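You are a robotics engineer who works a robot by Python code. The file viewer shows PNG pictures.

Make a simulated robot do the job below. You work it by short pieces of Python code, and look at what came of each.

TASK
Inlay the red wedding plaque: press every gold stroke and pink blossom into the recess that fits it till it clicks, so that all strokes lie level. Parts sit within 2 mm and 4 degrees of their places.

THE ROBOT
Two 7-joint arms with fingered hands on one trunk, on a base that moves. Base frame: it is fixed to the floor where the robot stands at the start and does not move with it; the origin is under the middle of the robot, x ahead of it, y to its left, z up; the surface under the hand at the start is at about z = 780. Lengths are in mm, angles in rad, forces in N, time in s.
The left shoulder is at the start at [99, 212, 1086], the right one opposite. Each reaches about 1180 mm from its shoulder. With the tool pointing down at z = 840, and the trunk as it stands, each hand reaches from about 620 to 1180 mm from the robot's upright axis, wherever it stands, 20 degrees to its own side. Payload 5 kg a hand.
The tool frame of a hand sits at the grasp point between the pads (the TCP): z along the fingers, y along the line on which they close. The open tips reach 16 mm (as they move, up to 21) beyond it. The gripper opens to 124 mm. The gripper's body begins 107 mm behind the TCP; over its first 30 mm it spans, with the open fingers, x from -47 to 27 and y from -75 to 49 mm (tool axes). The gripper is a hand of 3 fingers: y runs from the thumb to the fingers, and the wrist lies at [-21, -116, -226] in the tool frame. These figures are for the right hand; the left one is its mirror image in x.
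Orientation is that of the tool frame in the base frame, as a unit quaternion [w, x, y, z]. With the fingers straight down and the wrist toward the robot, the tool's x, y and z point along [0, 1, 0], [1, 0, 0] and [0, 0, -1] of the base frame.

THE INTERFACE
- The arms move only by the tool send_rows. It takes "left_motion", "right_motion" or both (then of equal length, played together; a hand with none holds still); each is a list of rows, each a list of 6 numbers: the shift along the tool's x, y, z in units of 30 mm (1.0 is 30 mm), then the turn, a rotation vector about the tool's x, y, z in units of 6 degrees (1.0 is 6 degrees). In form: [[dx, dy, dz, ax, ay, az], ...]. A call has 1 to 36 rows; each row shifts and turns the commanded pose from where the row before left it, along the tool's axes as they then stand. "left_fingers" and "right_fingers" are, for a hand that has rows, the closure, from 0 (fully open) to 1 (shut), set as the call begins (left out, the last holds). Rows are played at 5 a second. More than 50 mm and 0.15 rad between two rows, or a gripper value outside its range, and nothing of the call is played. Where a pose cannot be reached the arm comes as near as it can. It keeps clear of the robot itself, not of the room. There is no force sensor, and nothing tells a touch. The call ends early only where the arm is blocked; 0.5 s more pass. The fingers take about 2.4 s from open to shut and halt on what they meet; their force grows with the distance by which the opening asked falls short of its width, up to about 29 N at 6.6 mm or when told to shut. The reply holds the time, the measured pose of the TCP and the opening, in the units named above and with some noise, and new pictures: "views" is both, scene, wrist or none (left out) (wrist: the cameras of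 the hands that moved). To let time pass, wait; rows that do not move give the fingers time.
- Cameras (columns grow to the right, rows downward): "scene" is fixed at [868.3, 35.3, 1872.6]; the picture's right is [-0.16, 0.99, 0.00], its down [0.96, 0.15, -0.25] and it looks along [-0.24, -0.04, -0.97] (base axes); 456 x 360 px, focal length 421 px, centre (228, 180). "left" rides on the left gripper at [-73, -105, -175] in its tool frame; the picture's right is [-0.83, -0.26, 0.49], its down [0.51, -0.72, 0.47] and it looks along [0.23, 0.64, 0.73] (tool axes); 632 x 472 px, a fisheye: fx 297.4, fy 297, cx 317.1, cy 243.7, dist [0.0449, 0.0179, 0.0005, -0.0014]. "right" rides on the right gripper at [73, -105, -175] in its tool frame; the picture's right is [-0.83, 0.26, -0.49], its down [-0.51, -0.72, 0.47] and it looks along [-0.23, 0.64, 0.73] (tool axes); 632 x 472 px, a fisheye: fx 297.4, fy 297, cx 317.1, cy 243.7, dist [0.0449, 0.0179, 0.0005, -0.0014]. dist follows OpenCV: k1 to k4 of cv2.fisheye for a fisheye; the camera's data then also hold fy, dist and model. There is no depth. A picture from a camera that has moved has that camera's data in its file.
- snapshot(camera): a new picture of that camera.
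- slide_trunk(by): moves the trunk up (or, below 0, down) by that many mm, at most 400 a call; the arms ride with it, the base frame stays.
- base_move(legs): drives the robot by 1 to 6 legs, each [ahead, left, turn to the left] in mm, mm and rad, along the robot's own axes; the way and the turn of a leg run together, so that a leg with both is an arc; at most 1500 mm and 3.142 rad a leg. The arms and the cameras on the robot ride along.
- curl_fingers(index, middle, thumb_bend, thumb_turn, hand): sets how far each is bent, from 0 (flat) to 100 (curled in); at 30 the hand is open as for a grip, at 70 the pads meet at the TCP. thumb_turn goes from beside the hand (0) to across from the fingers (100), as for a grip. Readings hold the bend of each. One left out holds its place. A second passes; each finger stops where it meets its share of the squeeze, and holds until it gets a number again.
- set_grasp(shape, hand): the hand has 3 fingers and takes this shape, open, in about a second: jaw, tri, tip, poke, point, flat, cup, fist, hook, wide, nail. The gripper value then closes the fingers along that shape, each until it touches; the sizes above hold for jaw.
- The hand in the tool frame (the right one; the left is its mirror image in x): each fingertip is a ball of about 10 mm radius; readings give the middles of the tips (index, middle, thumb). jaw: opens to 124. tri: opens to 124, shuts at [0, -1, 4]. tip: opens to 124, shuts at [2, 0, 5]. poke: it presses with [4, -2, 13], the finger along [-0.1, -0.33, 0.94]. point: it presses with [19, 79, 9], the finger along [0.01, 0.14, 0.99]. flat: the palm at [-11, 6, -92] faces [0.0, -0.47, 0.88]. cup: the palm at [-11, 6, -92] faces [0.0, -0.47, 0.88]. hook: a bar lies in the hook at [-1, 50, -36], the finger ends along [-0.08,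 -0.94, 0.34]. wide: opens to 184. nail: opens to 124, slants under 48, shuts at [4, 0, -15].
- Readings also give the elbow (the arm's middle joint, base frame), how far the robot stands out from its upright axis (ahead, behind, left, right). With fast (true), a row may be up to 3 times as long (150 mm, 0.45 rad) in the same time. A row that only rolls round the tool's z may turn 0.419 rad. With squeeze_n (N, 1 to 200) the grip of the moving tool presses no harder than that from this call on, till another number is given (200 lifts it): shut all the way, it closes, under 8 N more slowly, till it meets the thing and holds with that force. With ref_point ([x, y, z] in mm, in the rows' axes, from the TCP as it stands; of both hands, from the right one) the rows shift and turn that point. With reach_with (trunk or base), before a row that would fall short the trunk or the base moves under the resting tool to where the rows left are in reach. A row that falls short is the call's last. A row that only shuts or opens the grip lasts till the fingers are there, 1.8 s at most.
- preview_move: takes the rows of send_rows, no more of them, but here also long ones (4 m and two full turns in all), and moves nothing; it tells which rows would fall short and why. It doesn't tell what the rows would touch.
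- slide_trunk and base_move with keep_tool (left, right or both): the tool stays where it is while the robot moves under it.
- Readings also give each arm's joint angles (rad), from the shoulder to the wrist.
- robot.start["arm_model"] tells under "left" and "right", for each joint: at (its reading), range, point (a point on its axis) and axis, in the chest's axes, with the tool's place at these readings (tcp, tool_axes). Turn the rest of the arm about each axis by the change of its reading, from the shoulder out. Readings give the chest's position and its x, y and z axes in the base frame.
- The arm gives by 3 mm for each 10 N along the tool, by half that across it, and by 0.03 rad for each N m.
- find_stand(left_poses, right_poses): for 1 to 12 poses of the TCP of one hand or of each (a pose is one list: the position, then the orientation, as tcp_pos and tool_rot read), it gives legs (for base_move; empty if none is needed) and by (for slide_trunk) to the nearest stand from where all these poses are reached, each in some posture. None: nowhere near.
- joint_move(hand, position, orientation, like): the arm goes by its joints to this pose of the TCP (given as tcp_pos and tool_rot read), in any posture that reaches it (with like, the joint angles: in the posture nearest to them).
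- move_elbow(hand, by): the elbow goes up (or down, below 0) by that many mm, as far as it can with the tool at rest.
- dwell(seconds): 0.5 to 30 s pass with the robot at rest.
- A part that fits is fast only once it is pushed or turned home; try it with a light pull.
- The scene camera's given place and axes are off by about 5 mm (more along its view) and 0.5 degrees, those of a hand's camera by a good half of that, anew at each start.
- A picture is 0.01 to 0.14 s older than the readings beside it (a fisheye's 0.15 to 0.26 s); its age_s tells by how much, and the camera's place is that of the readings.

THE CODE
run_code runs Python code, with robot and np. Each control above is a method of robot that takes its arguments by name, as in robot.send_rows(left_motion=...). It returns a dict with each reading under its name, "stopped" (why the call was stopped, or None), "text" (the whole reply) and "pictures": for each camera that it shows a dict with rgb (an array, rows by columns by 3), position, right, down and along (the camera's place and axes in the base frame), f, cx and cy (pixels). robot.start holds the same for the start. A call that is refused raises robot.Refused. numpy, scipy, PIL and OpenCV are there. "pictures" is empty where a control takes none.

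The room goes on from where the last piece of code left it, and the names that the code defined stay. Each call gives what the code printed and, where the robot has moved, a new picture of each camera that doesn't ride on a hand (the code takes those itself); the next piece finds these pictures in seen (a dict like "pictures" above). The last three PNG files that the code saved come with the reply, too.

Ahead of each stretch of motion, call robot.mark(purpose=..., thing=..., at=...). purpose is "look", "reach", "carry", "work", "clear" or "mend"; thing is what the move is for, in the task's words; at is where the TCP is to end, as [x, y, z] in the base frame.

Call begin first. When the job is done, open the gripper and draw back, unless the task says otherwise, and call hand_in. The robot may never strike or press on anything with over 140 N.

Request:
begin()

```text
The code runs in /workdir/runs/start0.
clock: 0.0
left_tcp_pos: [551.0, 329.3, 1102.3]
left_tool_rot: [-0.001, 0.707, 0.707, 0.0]
left_width: 123.7
left_shape: jaw
left_bend: [30.0, 30.0, 30.0, 97.0]
left_fingertips: [[-9.0, 70.9, 3.9], [16.0, 70.5, 5.1], [0.4, -72.1, 3.0]]
left_joint angles: [1.705, 1.101, -0.257, 2.313, 1.382, -2.007, 0.862]
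left_elbow: [313.1, 635.0, 1011.2]
right_tcp_pos: [730.6, -189.6, 1032.1]
right_tool_rot: [0.001, 0.707, 0.707, 0.0]
right_width: 123.6
right_shape: jaw
right_bend: [30.0, 30.0, 30.0, 97.0]
right_fingertips: [[9.1, 71.3, 3.3], [-16.3, 72.4, 5.3], [0.3, -72.4, 2.5]]
right_joint angles: [1.965, 0.829, -0.871, 2.039, -2.082, 1.784, -2.194]
right_elbow: [438.2, -546.8, 1027.5]
trunk travel left (down, up): [-275.0, 288.0]
robot x, y, heading: [2.0, -1.0, -0.004]
stands out: [827.0, 297.0, 731.0, 639.0]
chest position: [82.6, -0.7, 1098.7]
chest axes: [[0.8074, 0.0, -0.59], [0.0, 1.0, 0.0], [0.59, 0.0, 0.8074]]
at 0 s; pictures: scene
```

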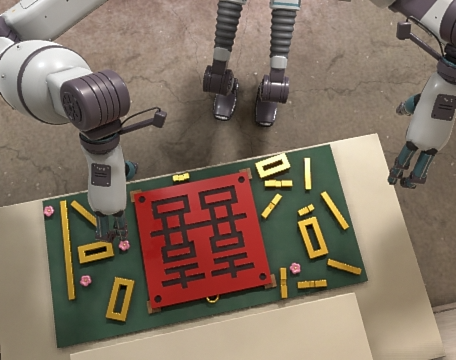

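```python
from PIL import Image
import cv2, json
print(robot.start.keys())
p=robot.start['pictures']['scene']
print({k:v for k,v in p.items() if k!='rgb'})
im=Image.fromarray(p['rgb']); im.resize((456*4,360*4),Image.LANCZOS).crop((0,480,1824,1440)).save('s0.png')
for c in ['left','right']:
    r=robot.snapshot(camera=c)
    q=r['pictures'][c]
    print({k:v for k,v in q.items() if k!='rgb'})
    Image.fromarray(q['rgb']).resize((1264,944),Image.LANCZOS).save(c+'0.png')
    globals()[c+'0']=q
print(robot.start['arm_model'])
print(r['text'])
```

```text
dict_keys(['stopped', 'text', 'clock', 'left_tcp_pos', 'left_tool_rot', 'left_width', 'left_shape', 'left_bend', 'left_fingertips', 'left_joint angles', 'left_elbow', 'right_tcp_pos', 'right_tool_rot', 'right_width', 'right_shape', 'right_bend', 'right_fingertips', 'right_joint angles', 'right_elbow', 'trunk travel left (down, up)', 'robot x, y, heading', 'stands out', 'chest position', 'chest axes', 'pictures', 'arm_model'])
{'position': array([ 868.3,   35.3, 1872.6]), 'right': array([-0.1562,  0.9877,  0.    ]), 'down': array([ 0.957 ,  0.1514, -0.2474]), 'along': array([-0.2443, -0.0386, -0.9689]), 'f': 421.3, 'cx': 228.0, 'cy': 180.0, 'age_s': 0.02}
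{'position': array([ 446.9,  257.8, 1276.8]), 'right': array([-0.2605, -0.8302, -0.493 ]), 'down': array([-0.7225,  0.5063, -0.4709]), 'along': array([ 0.6404,  0.2335, -0.7316]), 'f': 297.4, 'cx': 317.1, 'cy': 243.7, 'fy': 297.0, 'dist': array([ 0.0449,  0.0179,  0.0005, -0.0014]), 'model': 'fisheye', 'age_s': 0.209}
{'position': array([ 626.6, -115.4, 1205.5]), 'right': array([ 0.2626, -0.8293,  0.4932]), 'down': array([-0.7204, -0.5086, -0.4716]), 'along': array([ 0.6419, -0.2315, -0.731 ]), 'f': 297.4, 'cx': 317.1, 'cy': 243.7, 'fy': 297.0, 'dist': array([ 0.0449,  0.0179,  0.0005, -0.0014]), 'model': 'fisheye', 'age_s': 0.249}
{'left': {'at': [1.70588, 1.10095, -0.25709, 2.31343, 1.3816, -2.00783, 0.86289], 'range': [[-1.15192, 2.96706], [-0.40143, 2.56563], [-2.56563, 2.56563], [0.03491, 2.51327], [-2.86234, 2.86234], [-2.00713, 2.00713], [-3.00197, 3.00197]], 'point': [[20.0, 127.9, 0.0], [20.0, 211.7, 0.0], [84.4, 339.7, 8.8], [238.0, 634.2, 64.7], [219.1, 557.8, 187.4], [148.9, 351.2, 393.8], [201.5, 351.2, 377.8]], 'axis': [[0.0, -1.0, 0.0], [-0.1347, 0.0, 0.9909], [-0.4486, -0.8917, -0.061], [0.8888, -0.4378, -0.1358], [0.2338, 0.6878, -0.6872], [-0.2201, -0.6511, -0.7264], [-0.957, -0.0003, 0.2901]], 'slides': [False, False, False, False, False, False, False], 'tcp': [375.4, 329.9, 280.0], 'tool_axes': [[-0.0005, 1.0, -0.0009], [0.8076, 0.001, 0.5897], [0.5897, -0.0004, -0.8076]]}, 'right': {'at': [1.96524, 0.82816, -0.87144, 2.03837, -2.08183, 1.78425, -2.19388], 'range': [[-1.15192, 2.96706], [-0.40143, 2.56563], [-2.56563, 2.56563], [0.03491, 2.51327], [-2.86234, 2.86234], [-2.00713, 2.00713], [-3.00197, 3.00197]], 'point': [[20.0, -128.0, 0.0], [20.0, -211.7, 0.0], [109.6, -317.5, 37.3], [328.4, -545.6, 153.5], [347.6, -448.6, 260.7], [336.3, -210.2, 442.9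], [388.9, -210.2, 427.0]], 'axis': [[0.0, -1.0, 0.0], [0.3844, 0.0, -0.9232], [0.6243, -0.7367, 0.2599], [-0.732, -0.4353, 0.5241], [-0.0376, 0.7939, 0.6068], [-0.2354, 0.5831, -0.7775], [0.9571, 0.0, -0.2897]], 'slides': [False, False, False, False, False, False, False], 'tcp': [562.8, -188.9, 329.1], 'tool_axes': [[-0.0002, 1.0, -0.0004], [0.8074, 0.0004, 0.59], [0.59, -0.0002, -0.8074]]}}
taken
at 0 s; pictures: s0.png, left0.png, right0.png
```

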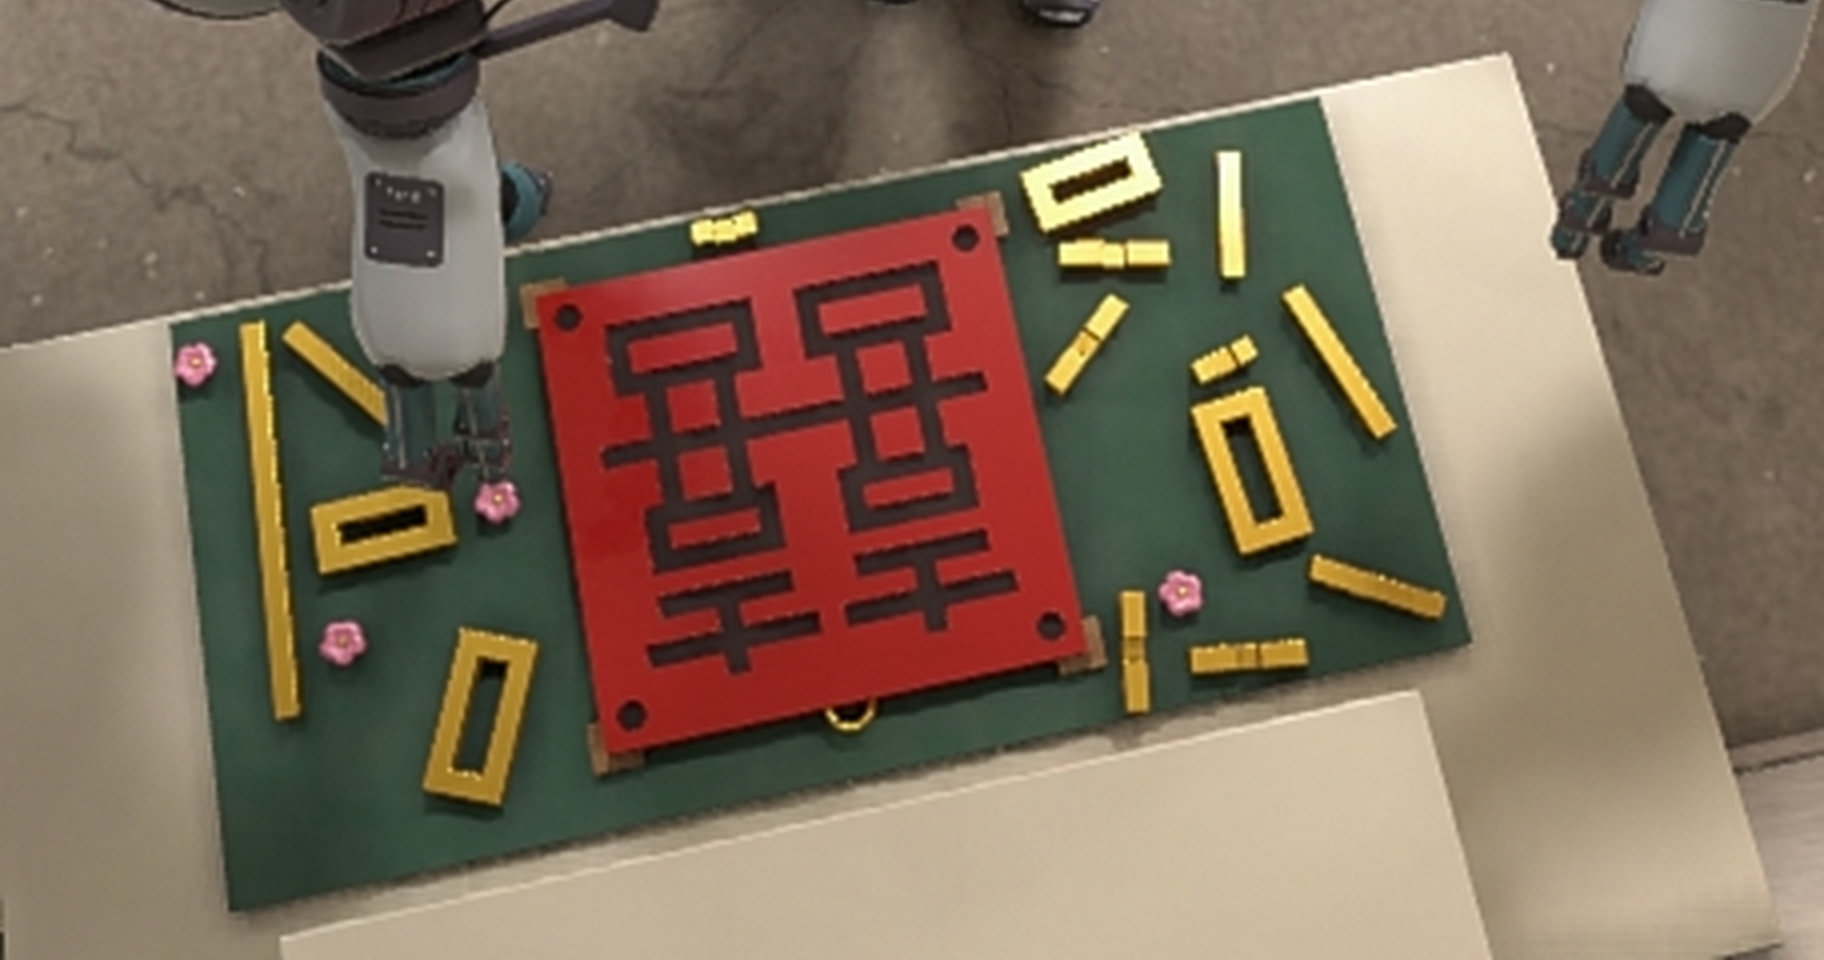

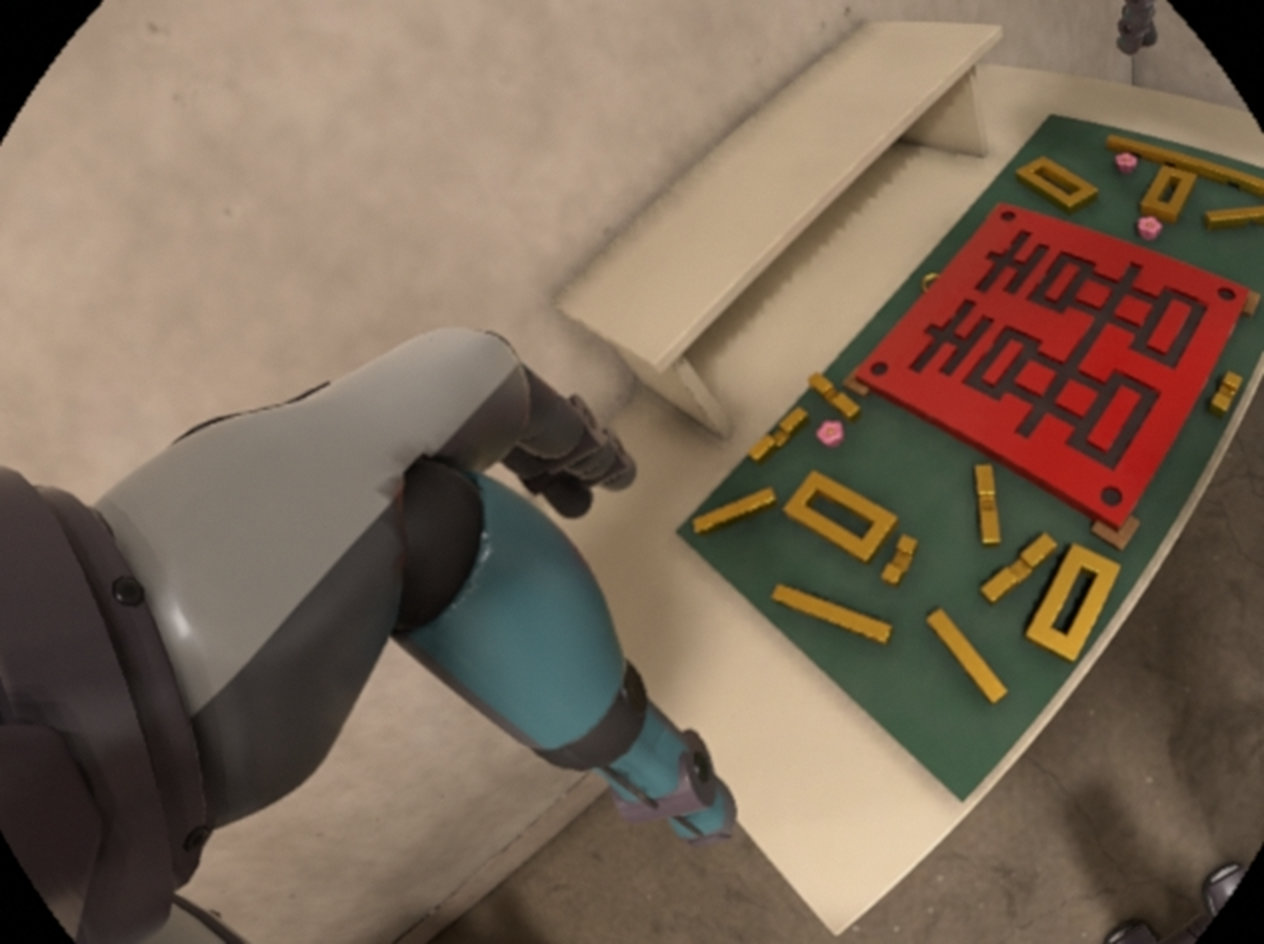

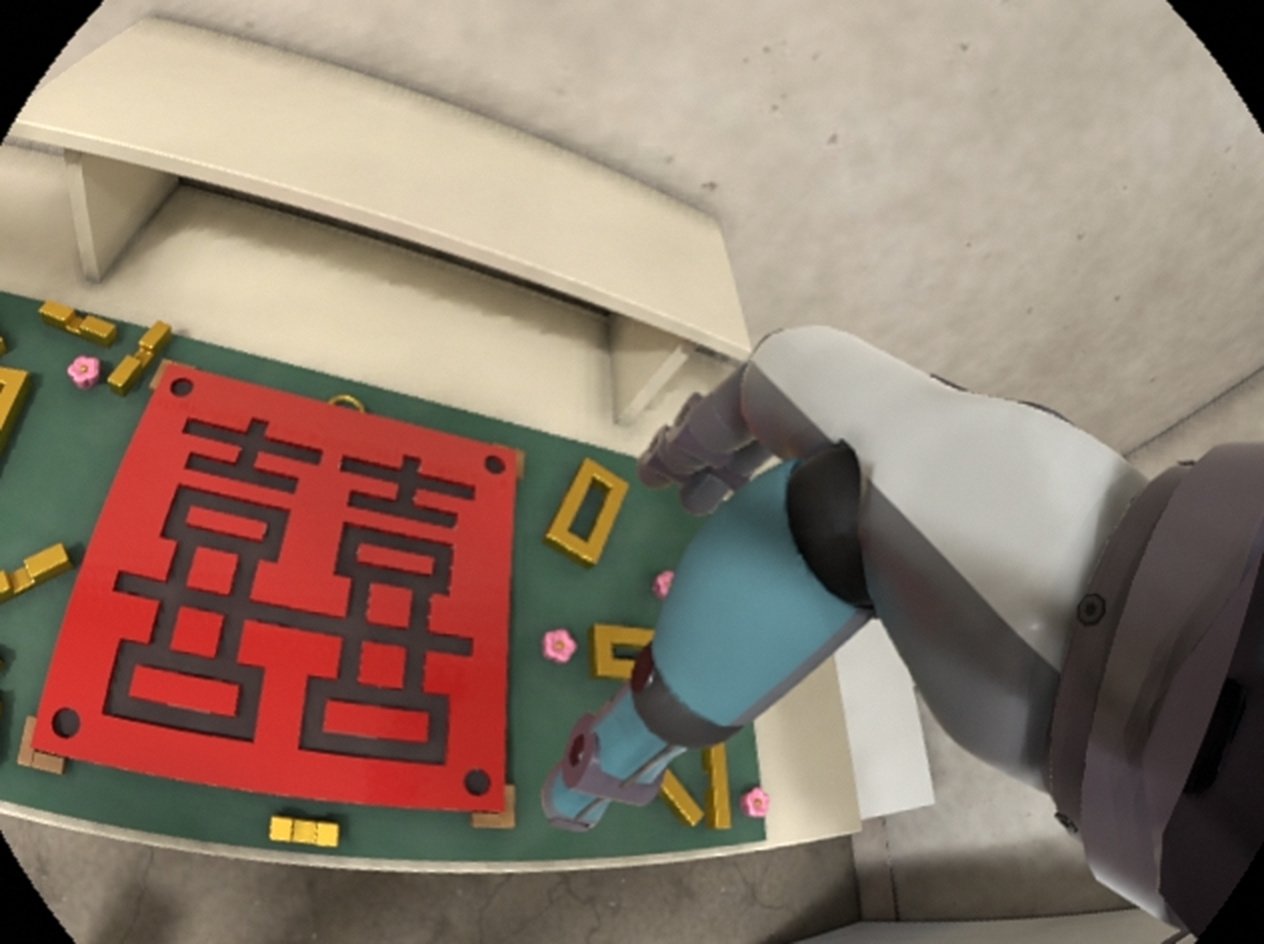

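```python
from scipy.spatial.transform import Rotation as Rot
from scipy.optimize import least_squares
from scipy import ndimage as ndi
scene0=robot.start['pictures']['scene']
def camR(c):
    R=np.array([c['right'],c['down'],c['along']],float)
    u,s,vt=np.linalg.svd(R); return u@vt
def proj(c,P):
    P=np.asarray(P,float)
    Q=(P-np.asarray(c['position']))@camR(c).T
    if c.get('model')=='fisheye':
        r=np.hypot(Q[...,0],Q[...,1])+1e-12; th=np.arctan2(r,Q[...,2]); k=c['dist']
        td=th*(1+k[0]*th**2+k[1]*th**4+k[2]*th**6+k[3]*th**8)
        return np.stack([c['cx']+c['f']*td*Q[...,0]/r,c['cy']+c['fy']*td*Q[...,1]/r],-1)
    return np.stack([c['cx']+c['f']*Q[...,0]/Q[...,2],c['cy']+c['f']*Q[...,1]/Q[...,2]],-1)
def ray(c,uv):
    uv=np.asarray(uv,float)
    if c.get('model')=='fisheye':
        x=(uv[...,0]-c['cx'])/c['f']; y=(uv[...,1]-c['cy'])/c['fy']; td=np.hypot(x,y)+1e-12; k=c['dist']; th=td.copy()
        for i in range(12):
            f=th*(1+k[0]*th**2+k[1]*th**4+k[2]*th**6+k[3]*th**8)-td
            th=th-f/(1+3*k[0]*th**2+5*k[1]*th**4+7*k[2]*th**6+9*k[3]*th**8)
        d=np.stack([np.sin(th)*x/td,np.sin(th)*y/td,np.cos(th)],-1)
    else:
        d=np.stack([(uv[...,0]-c['cx'])/c['f'],(uv[...,1]-c['cy'])/c['f'],np.ones_like(uv[...,0])],-1)
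        d/=np.linalg.norm(d,axis=-1,keepdims=True)
    return d@camR(c)
def onz(c,uv,z):
    d=ray(c,uv); o=np.asarray(c['position']); t=(z-o[2])/d[...,2]
    return o+d*t[...,None]
def ortho(c,z,x0,x1,y0,y1,s=2.0,interp=cv2.INTER_CUBIC):
    # picture: up = +x, left = +y
    xs=x1-(np.arange(int((x1-x0)*s))+.5)/s; ys=y1-(np.arange(int((y1-y0)*s))+.5)/s
    X,Y=np.meshgrid(xs,ys,indexing='ij')
    uv=proj(c,np.stack([X,Y,np.full_like(X,z)],-1)).astype(np.float32)
    return cv2.remap(c['rgb'],uv[...,0],uv[...,1],interp)
def grid(im,x0,x1,y0,y1,s,step=50):
    im=im.copy()
    for x in range(int(np.ceil(x0/step)*step),int(x1),step):
        r=int((x1-x)*s); cv2.line(im,(0,r),(12,r),(255,255,255),1); cv2.putText(im,str(x),(14,r+4),0,0.4,(255,255,255),1)
        for y in range(int(np.ceil(y0/step)*step),int(y1),step):
            cv2.drawMarker(im,(int((y1-y)*s),r),(0,255,255),cv2.MARKER_CROSS,6,1)
    for y in range(int(np.ceil(y0/step)*step),int(y1),step):
        q=int((y1-y)*s); cv2.line(im,(q,0),(q,12),(255,255,255),1); cv2.putText(im,str(y),(q-12,24),0,0.4,(255,255,255),1)
    return im
B=(500,1000,-480,380)
for n,c in [('a',scene0),('b',left0),('c',right0)]:
    Image.fromarray(grid(ortho(c,795,*B,s=2),*B,2)).save(n+'.png')
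```

```text
at 0 s; pictures: a.png, b.png, c.png
```

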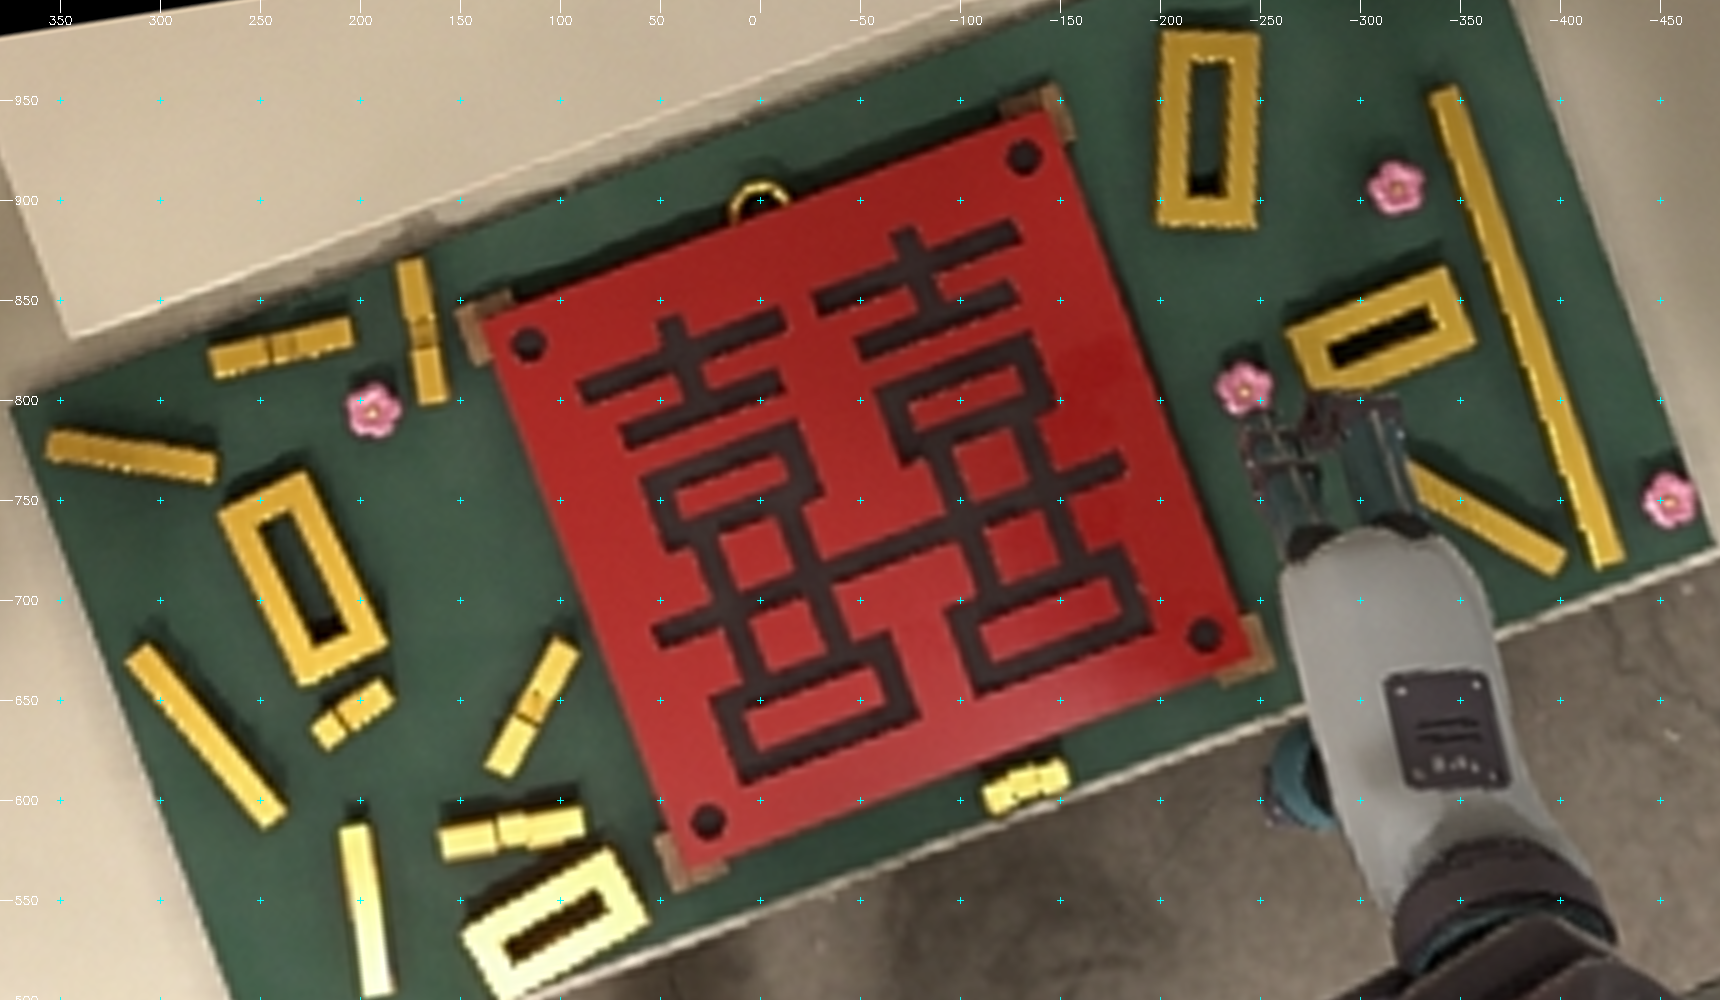

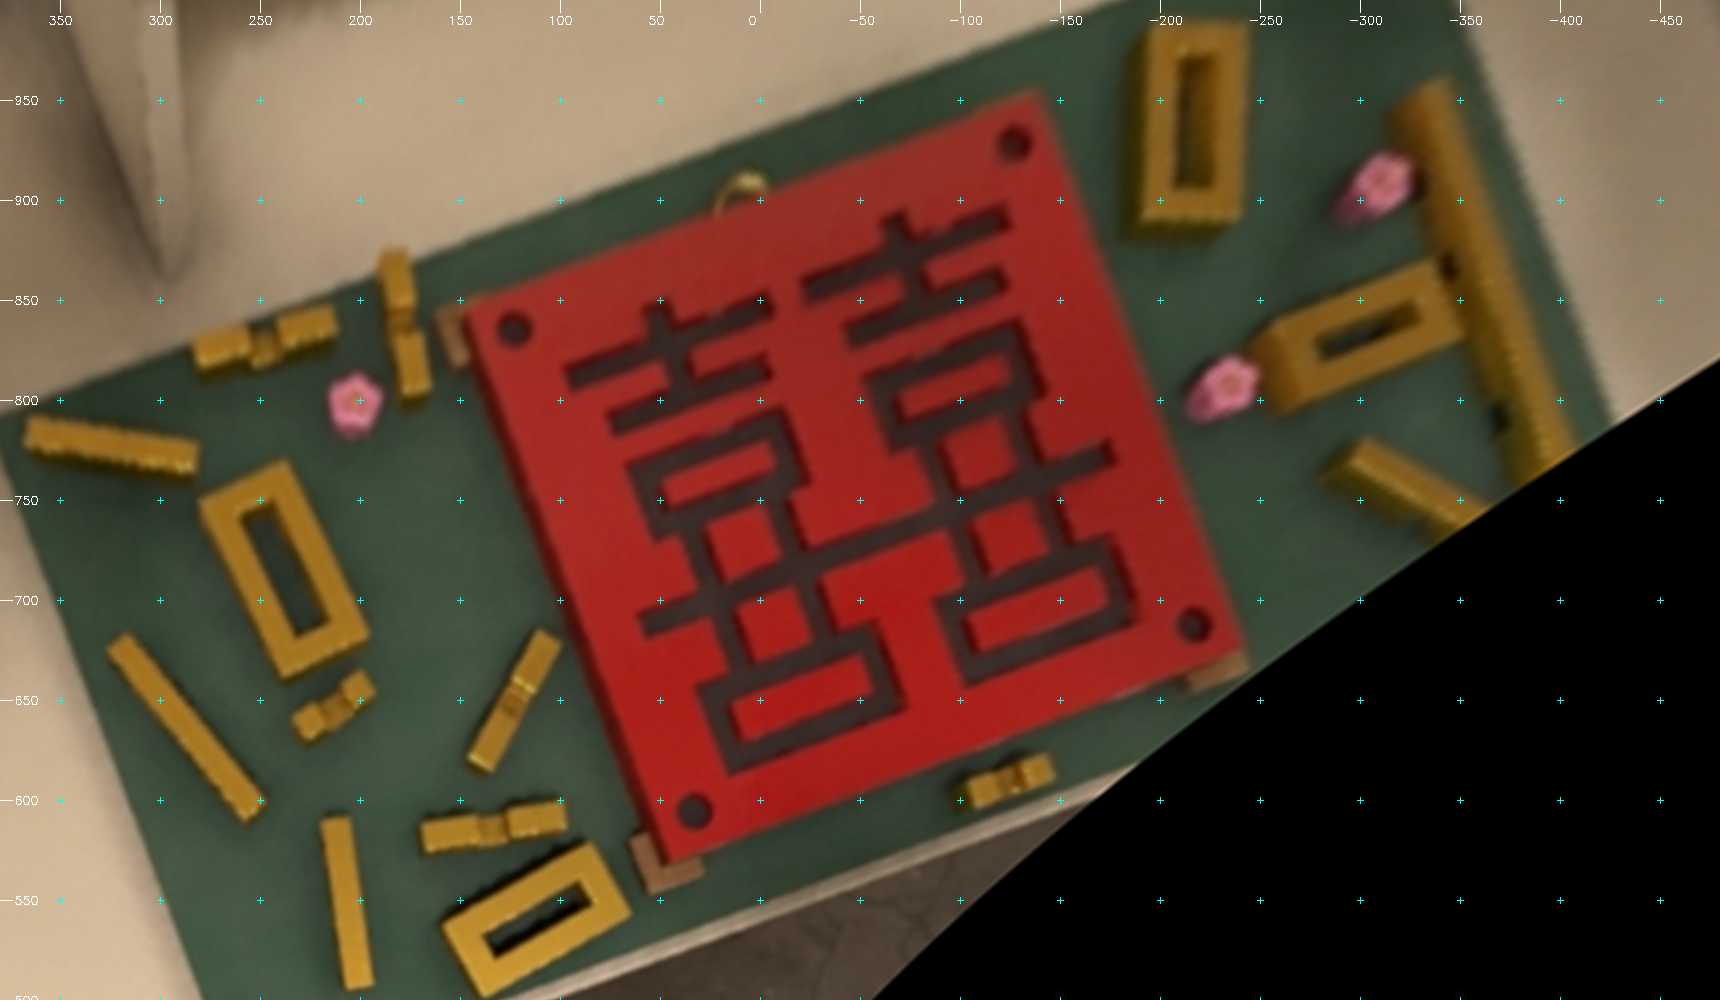

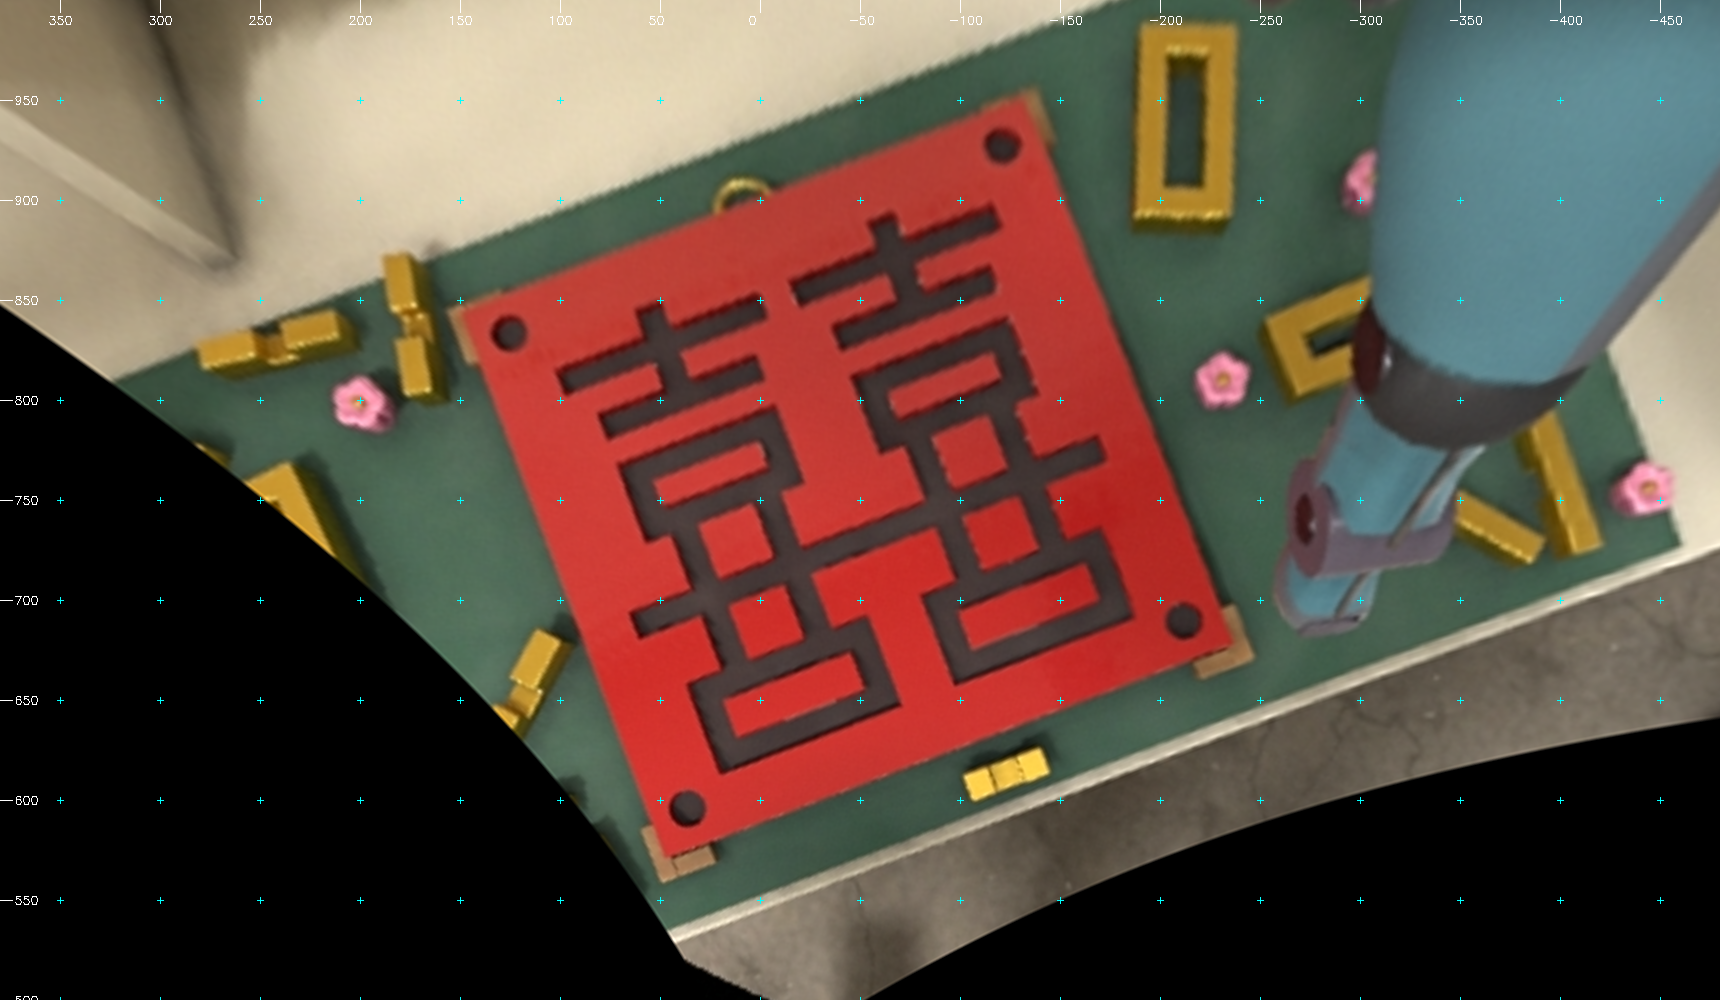

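```python
def snap(c,n=4):
    L=[robot.snapshot(camera=c)['pictures'][c] for i in range(n)]
    q=dict(L[0]); q['rgbf']=np.mean([l['rgb'].astype(np.float32) for l in L],0); q['rgb']=np.clip(q['rgbf']+.5,0,255).astype(np.uint8)
    for k in ['position','right','down','along']:
        q[k]=np.mean([l[k] for l in L],0)
    q['pos_sd']=np.std([l['position'] for l in L],0); q['ax_sd']=np.std([l['along'] for l in L],0)
    return q
import time
t=time.time()
L0=snap('left',8); R0=snap('right',8); S0=snap('scene',8)
print(time.time()-t, L0['pos_sd'],L0['ax_sd'],R0['pos_sd'],R0['ax_sd'])
def zoom(c,box,s,name=None,gam=1.0):
    x0,y0,x1,y1=box
    im=cv2.resize(c['rgb'][y0:y1,x0:x1],None,fx=s,fy=s,interpolation=cv2.INTER_CUBIC)
    if gam!=1: im=(255*(im/255.)**gam).astype(np.uint8)
    if name: Image.fromarray(im).save(name)
    return im
zoom(R0,(0,130,200,300),8,'a.png',.8); zoom(L0,(330,170,580,370),6,'b.png',.7); zoom(R0,(110,200,400,440),5,'c.png',.8)
print(robot.snapshot(camera='scene')['text'])
```

```text
16.569495916366577 [5.68434189e-14 0.00000000e+00 0.00000000e+00] [0.00000000e+00 0.00000000e+00 1.11022302e-16] [0.00000000e+00 1.42108547e-14 0.00000000e+00] [0. 0. 0.]
taken
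at 0 s; pictures: a.png, b.png, c.png
```

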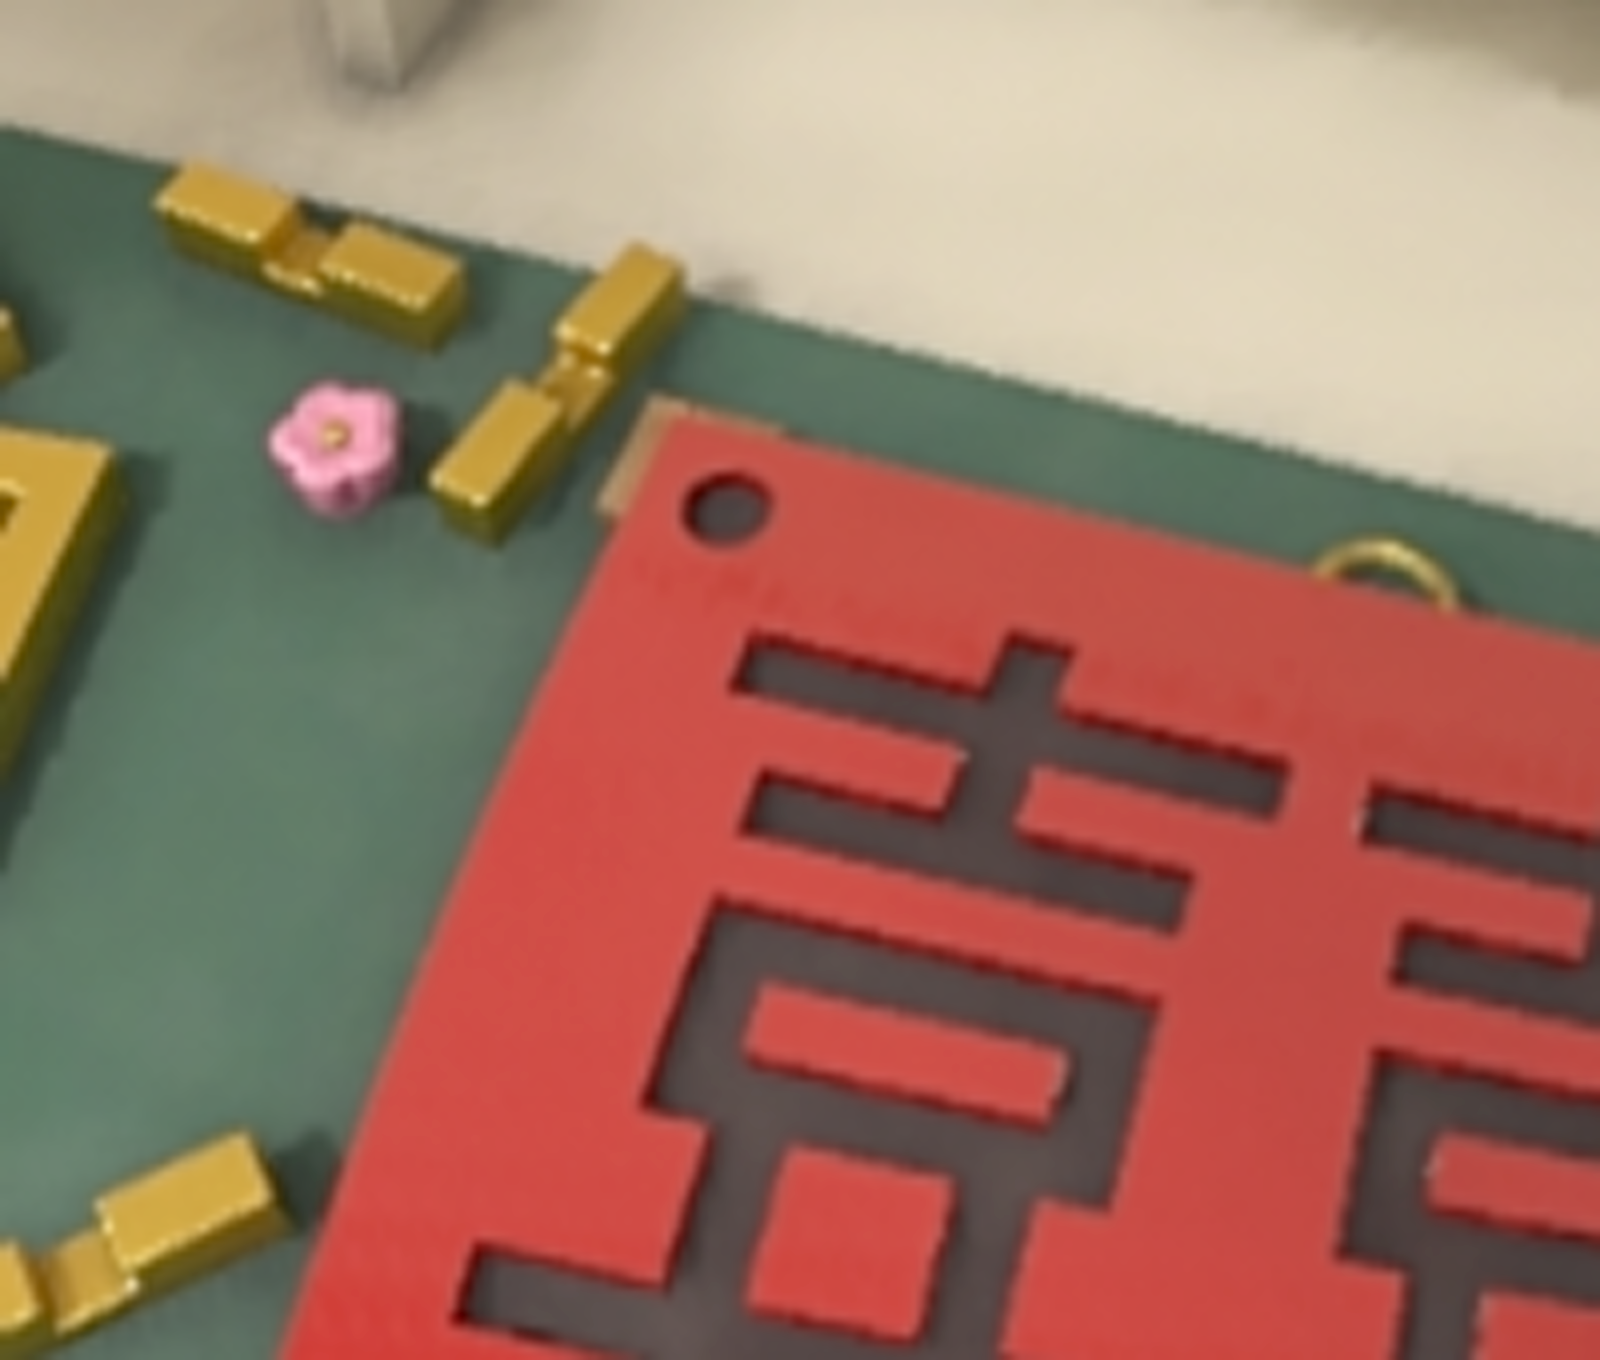

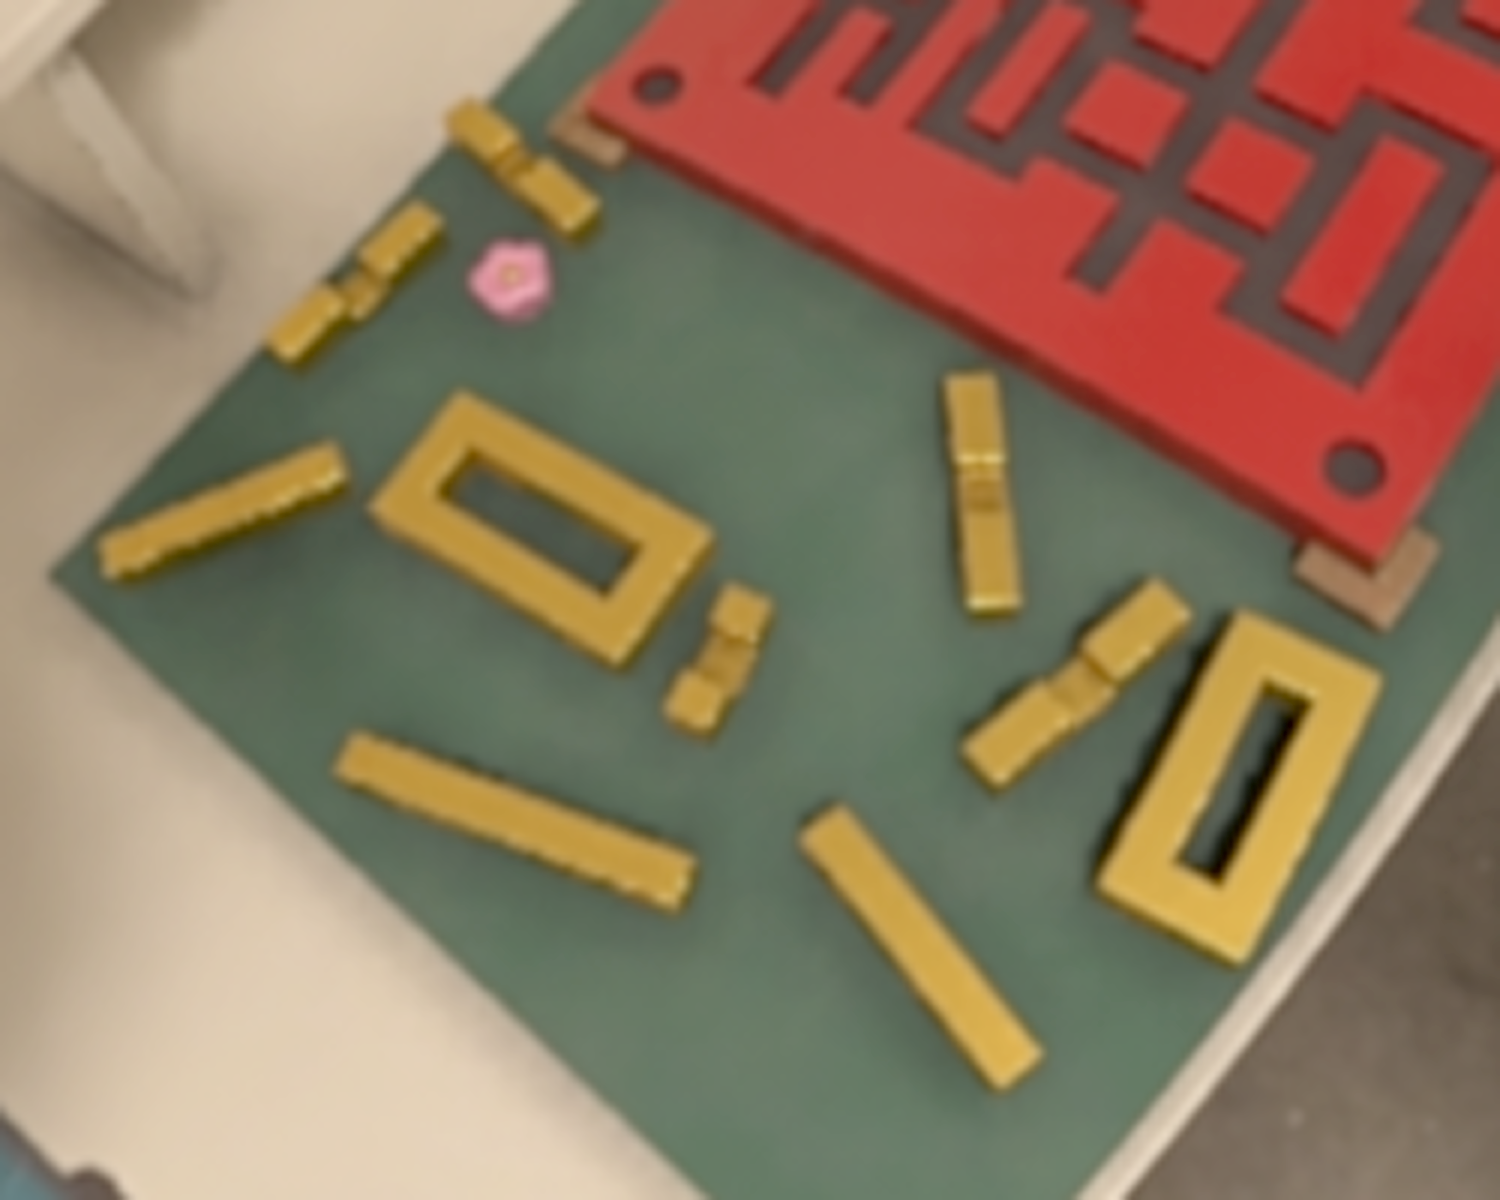

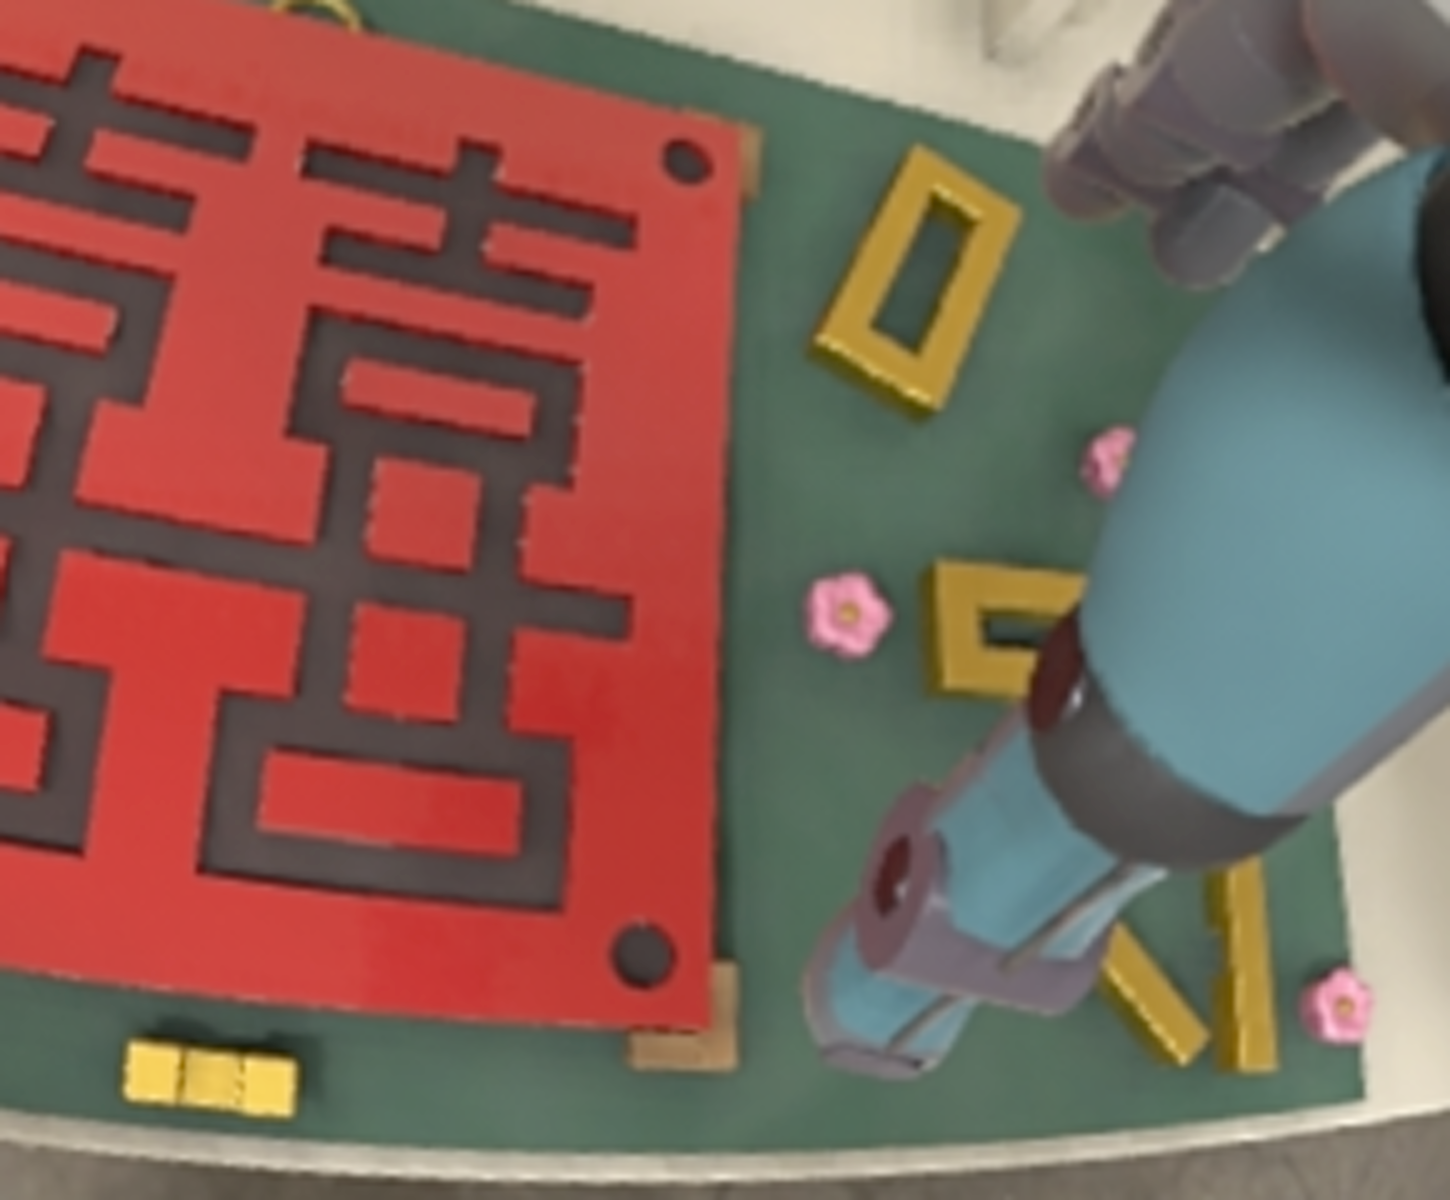

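```python
def P2W(pl,uvw):
    # pl=(x,y,z,psi); u right, v away, w up from plaque top
    uvw=np.asarray(uvw,float); c,s=np.cos(pl[3]),np.sin(pl[3])
    return np.stack([pl[0]+uvw[...,1]*c+uvw[...,0]*s, pl[1]+uvw[...,1]*s-uvw[...,0]*c, pl[2]+uvw[...,2]],-1)
def W2P(pl,P):
    P=np.asarray(P,float); c,s=np.cos(pl[3]),np.sin(pl[3]); dx=P[...,0]-pl[0]; dy=P[...,1]-pl[1]
    return np.stack([dx*s-dy*c,dx*c+dy*s,P[...,2]-pl[2]],-1)
def orthoP(c,pl,w,u0,u1,v0,v1,s=4,step=10,lab=20,gam=1.0,marks=True):
    us=u0+(np.arange(int((u1-u0)*s))+.5)/s; vs=v1-(np.arange(int((v1-v0)*s))+.5)/s
    V,U=np.meshgrid(vs,us,indexing='ij')
    uv=proj(c,P2W(pl,np.stack([U,V,np.full_like(U,w)],-1))).astype(np.float32)
    im=cv2.remap(c['rgb'],uv[...,0],uv[...,1],cv2.INTER_CUBIC)
    if gam!=1: im=(255*(im/255.)**gam).astype(np.uint8)
    if marks:
      for v in range(int(np.ceil(v0/step)*step),int(v1),step):
        r=int((v1-v)*s)
        if v%lab==0: cv2.putText(im,str(v),(2,r+4),0,0.4,(255,255,255),1)
        for u in range(int(np.ceil(u0/step)*step),int(u1),step):
            q=int((u-u0)*s)
            if q<im.shape[1] and r<im.shape[0]: im[max(r-1,0):r+1,max(q-1,0):q+1]=(0,255,255)
      for u in range(int(np.ceil(u0/lab)*lab),int(u1),lab):
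        cv2.putText(im,str(u),(int((u-u0)*s)-10,12),0,0.4,(255,255,255),1)
    return im
pl=np.array([761,-43,795,np.radians(20.6)])
Image.fromarray(orthoP(R0,pl,0,-165,165,-165,165,s=4.5)).save('a.png')
```

```text
at 0 s; pictures: a.png
```

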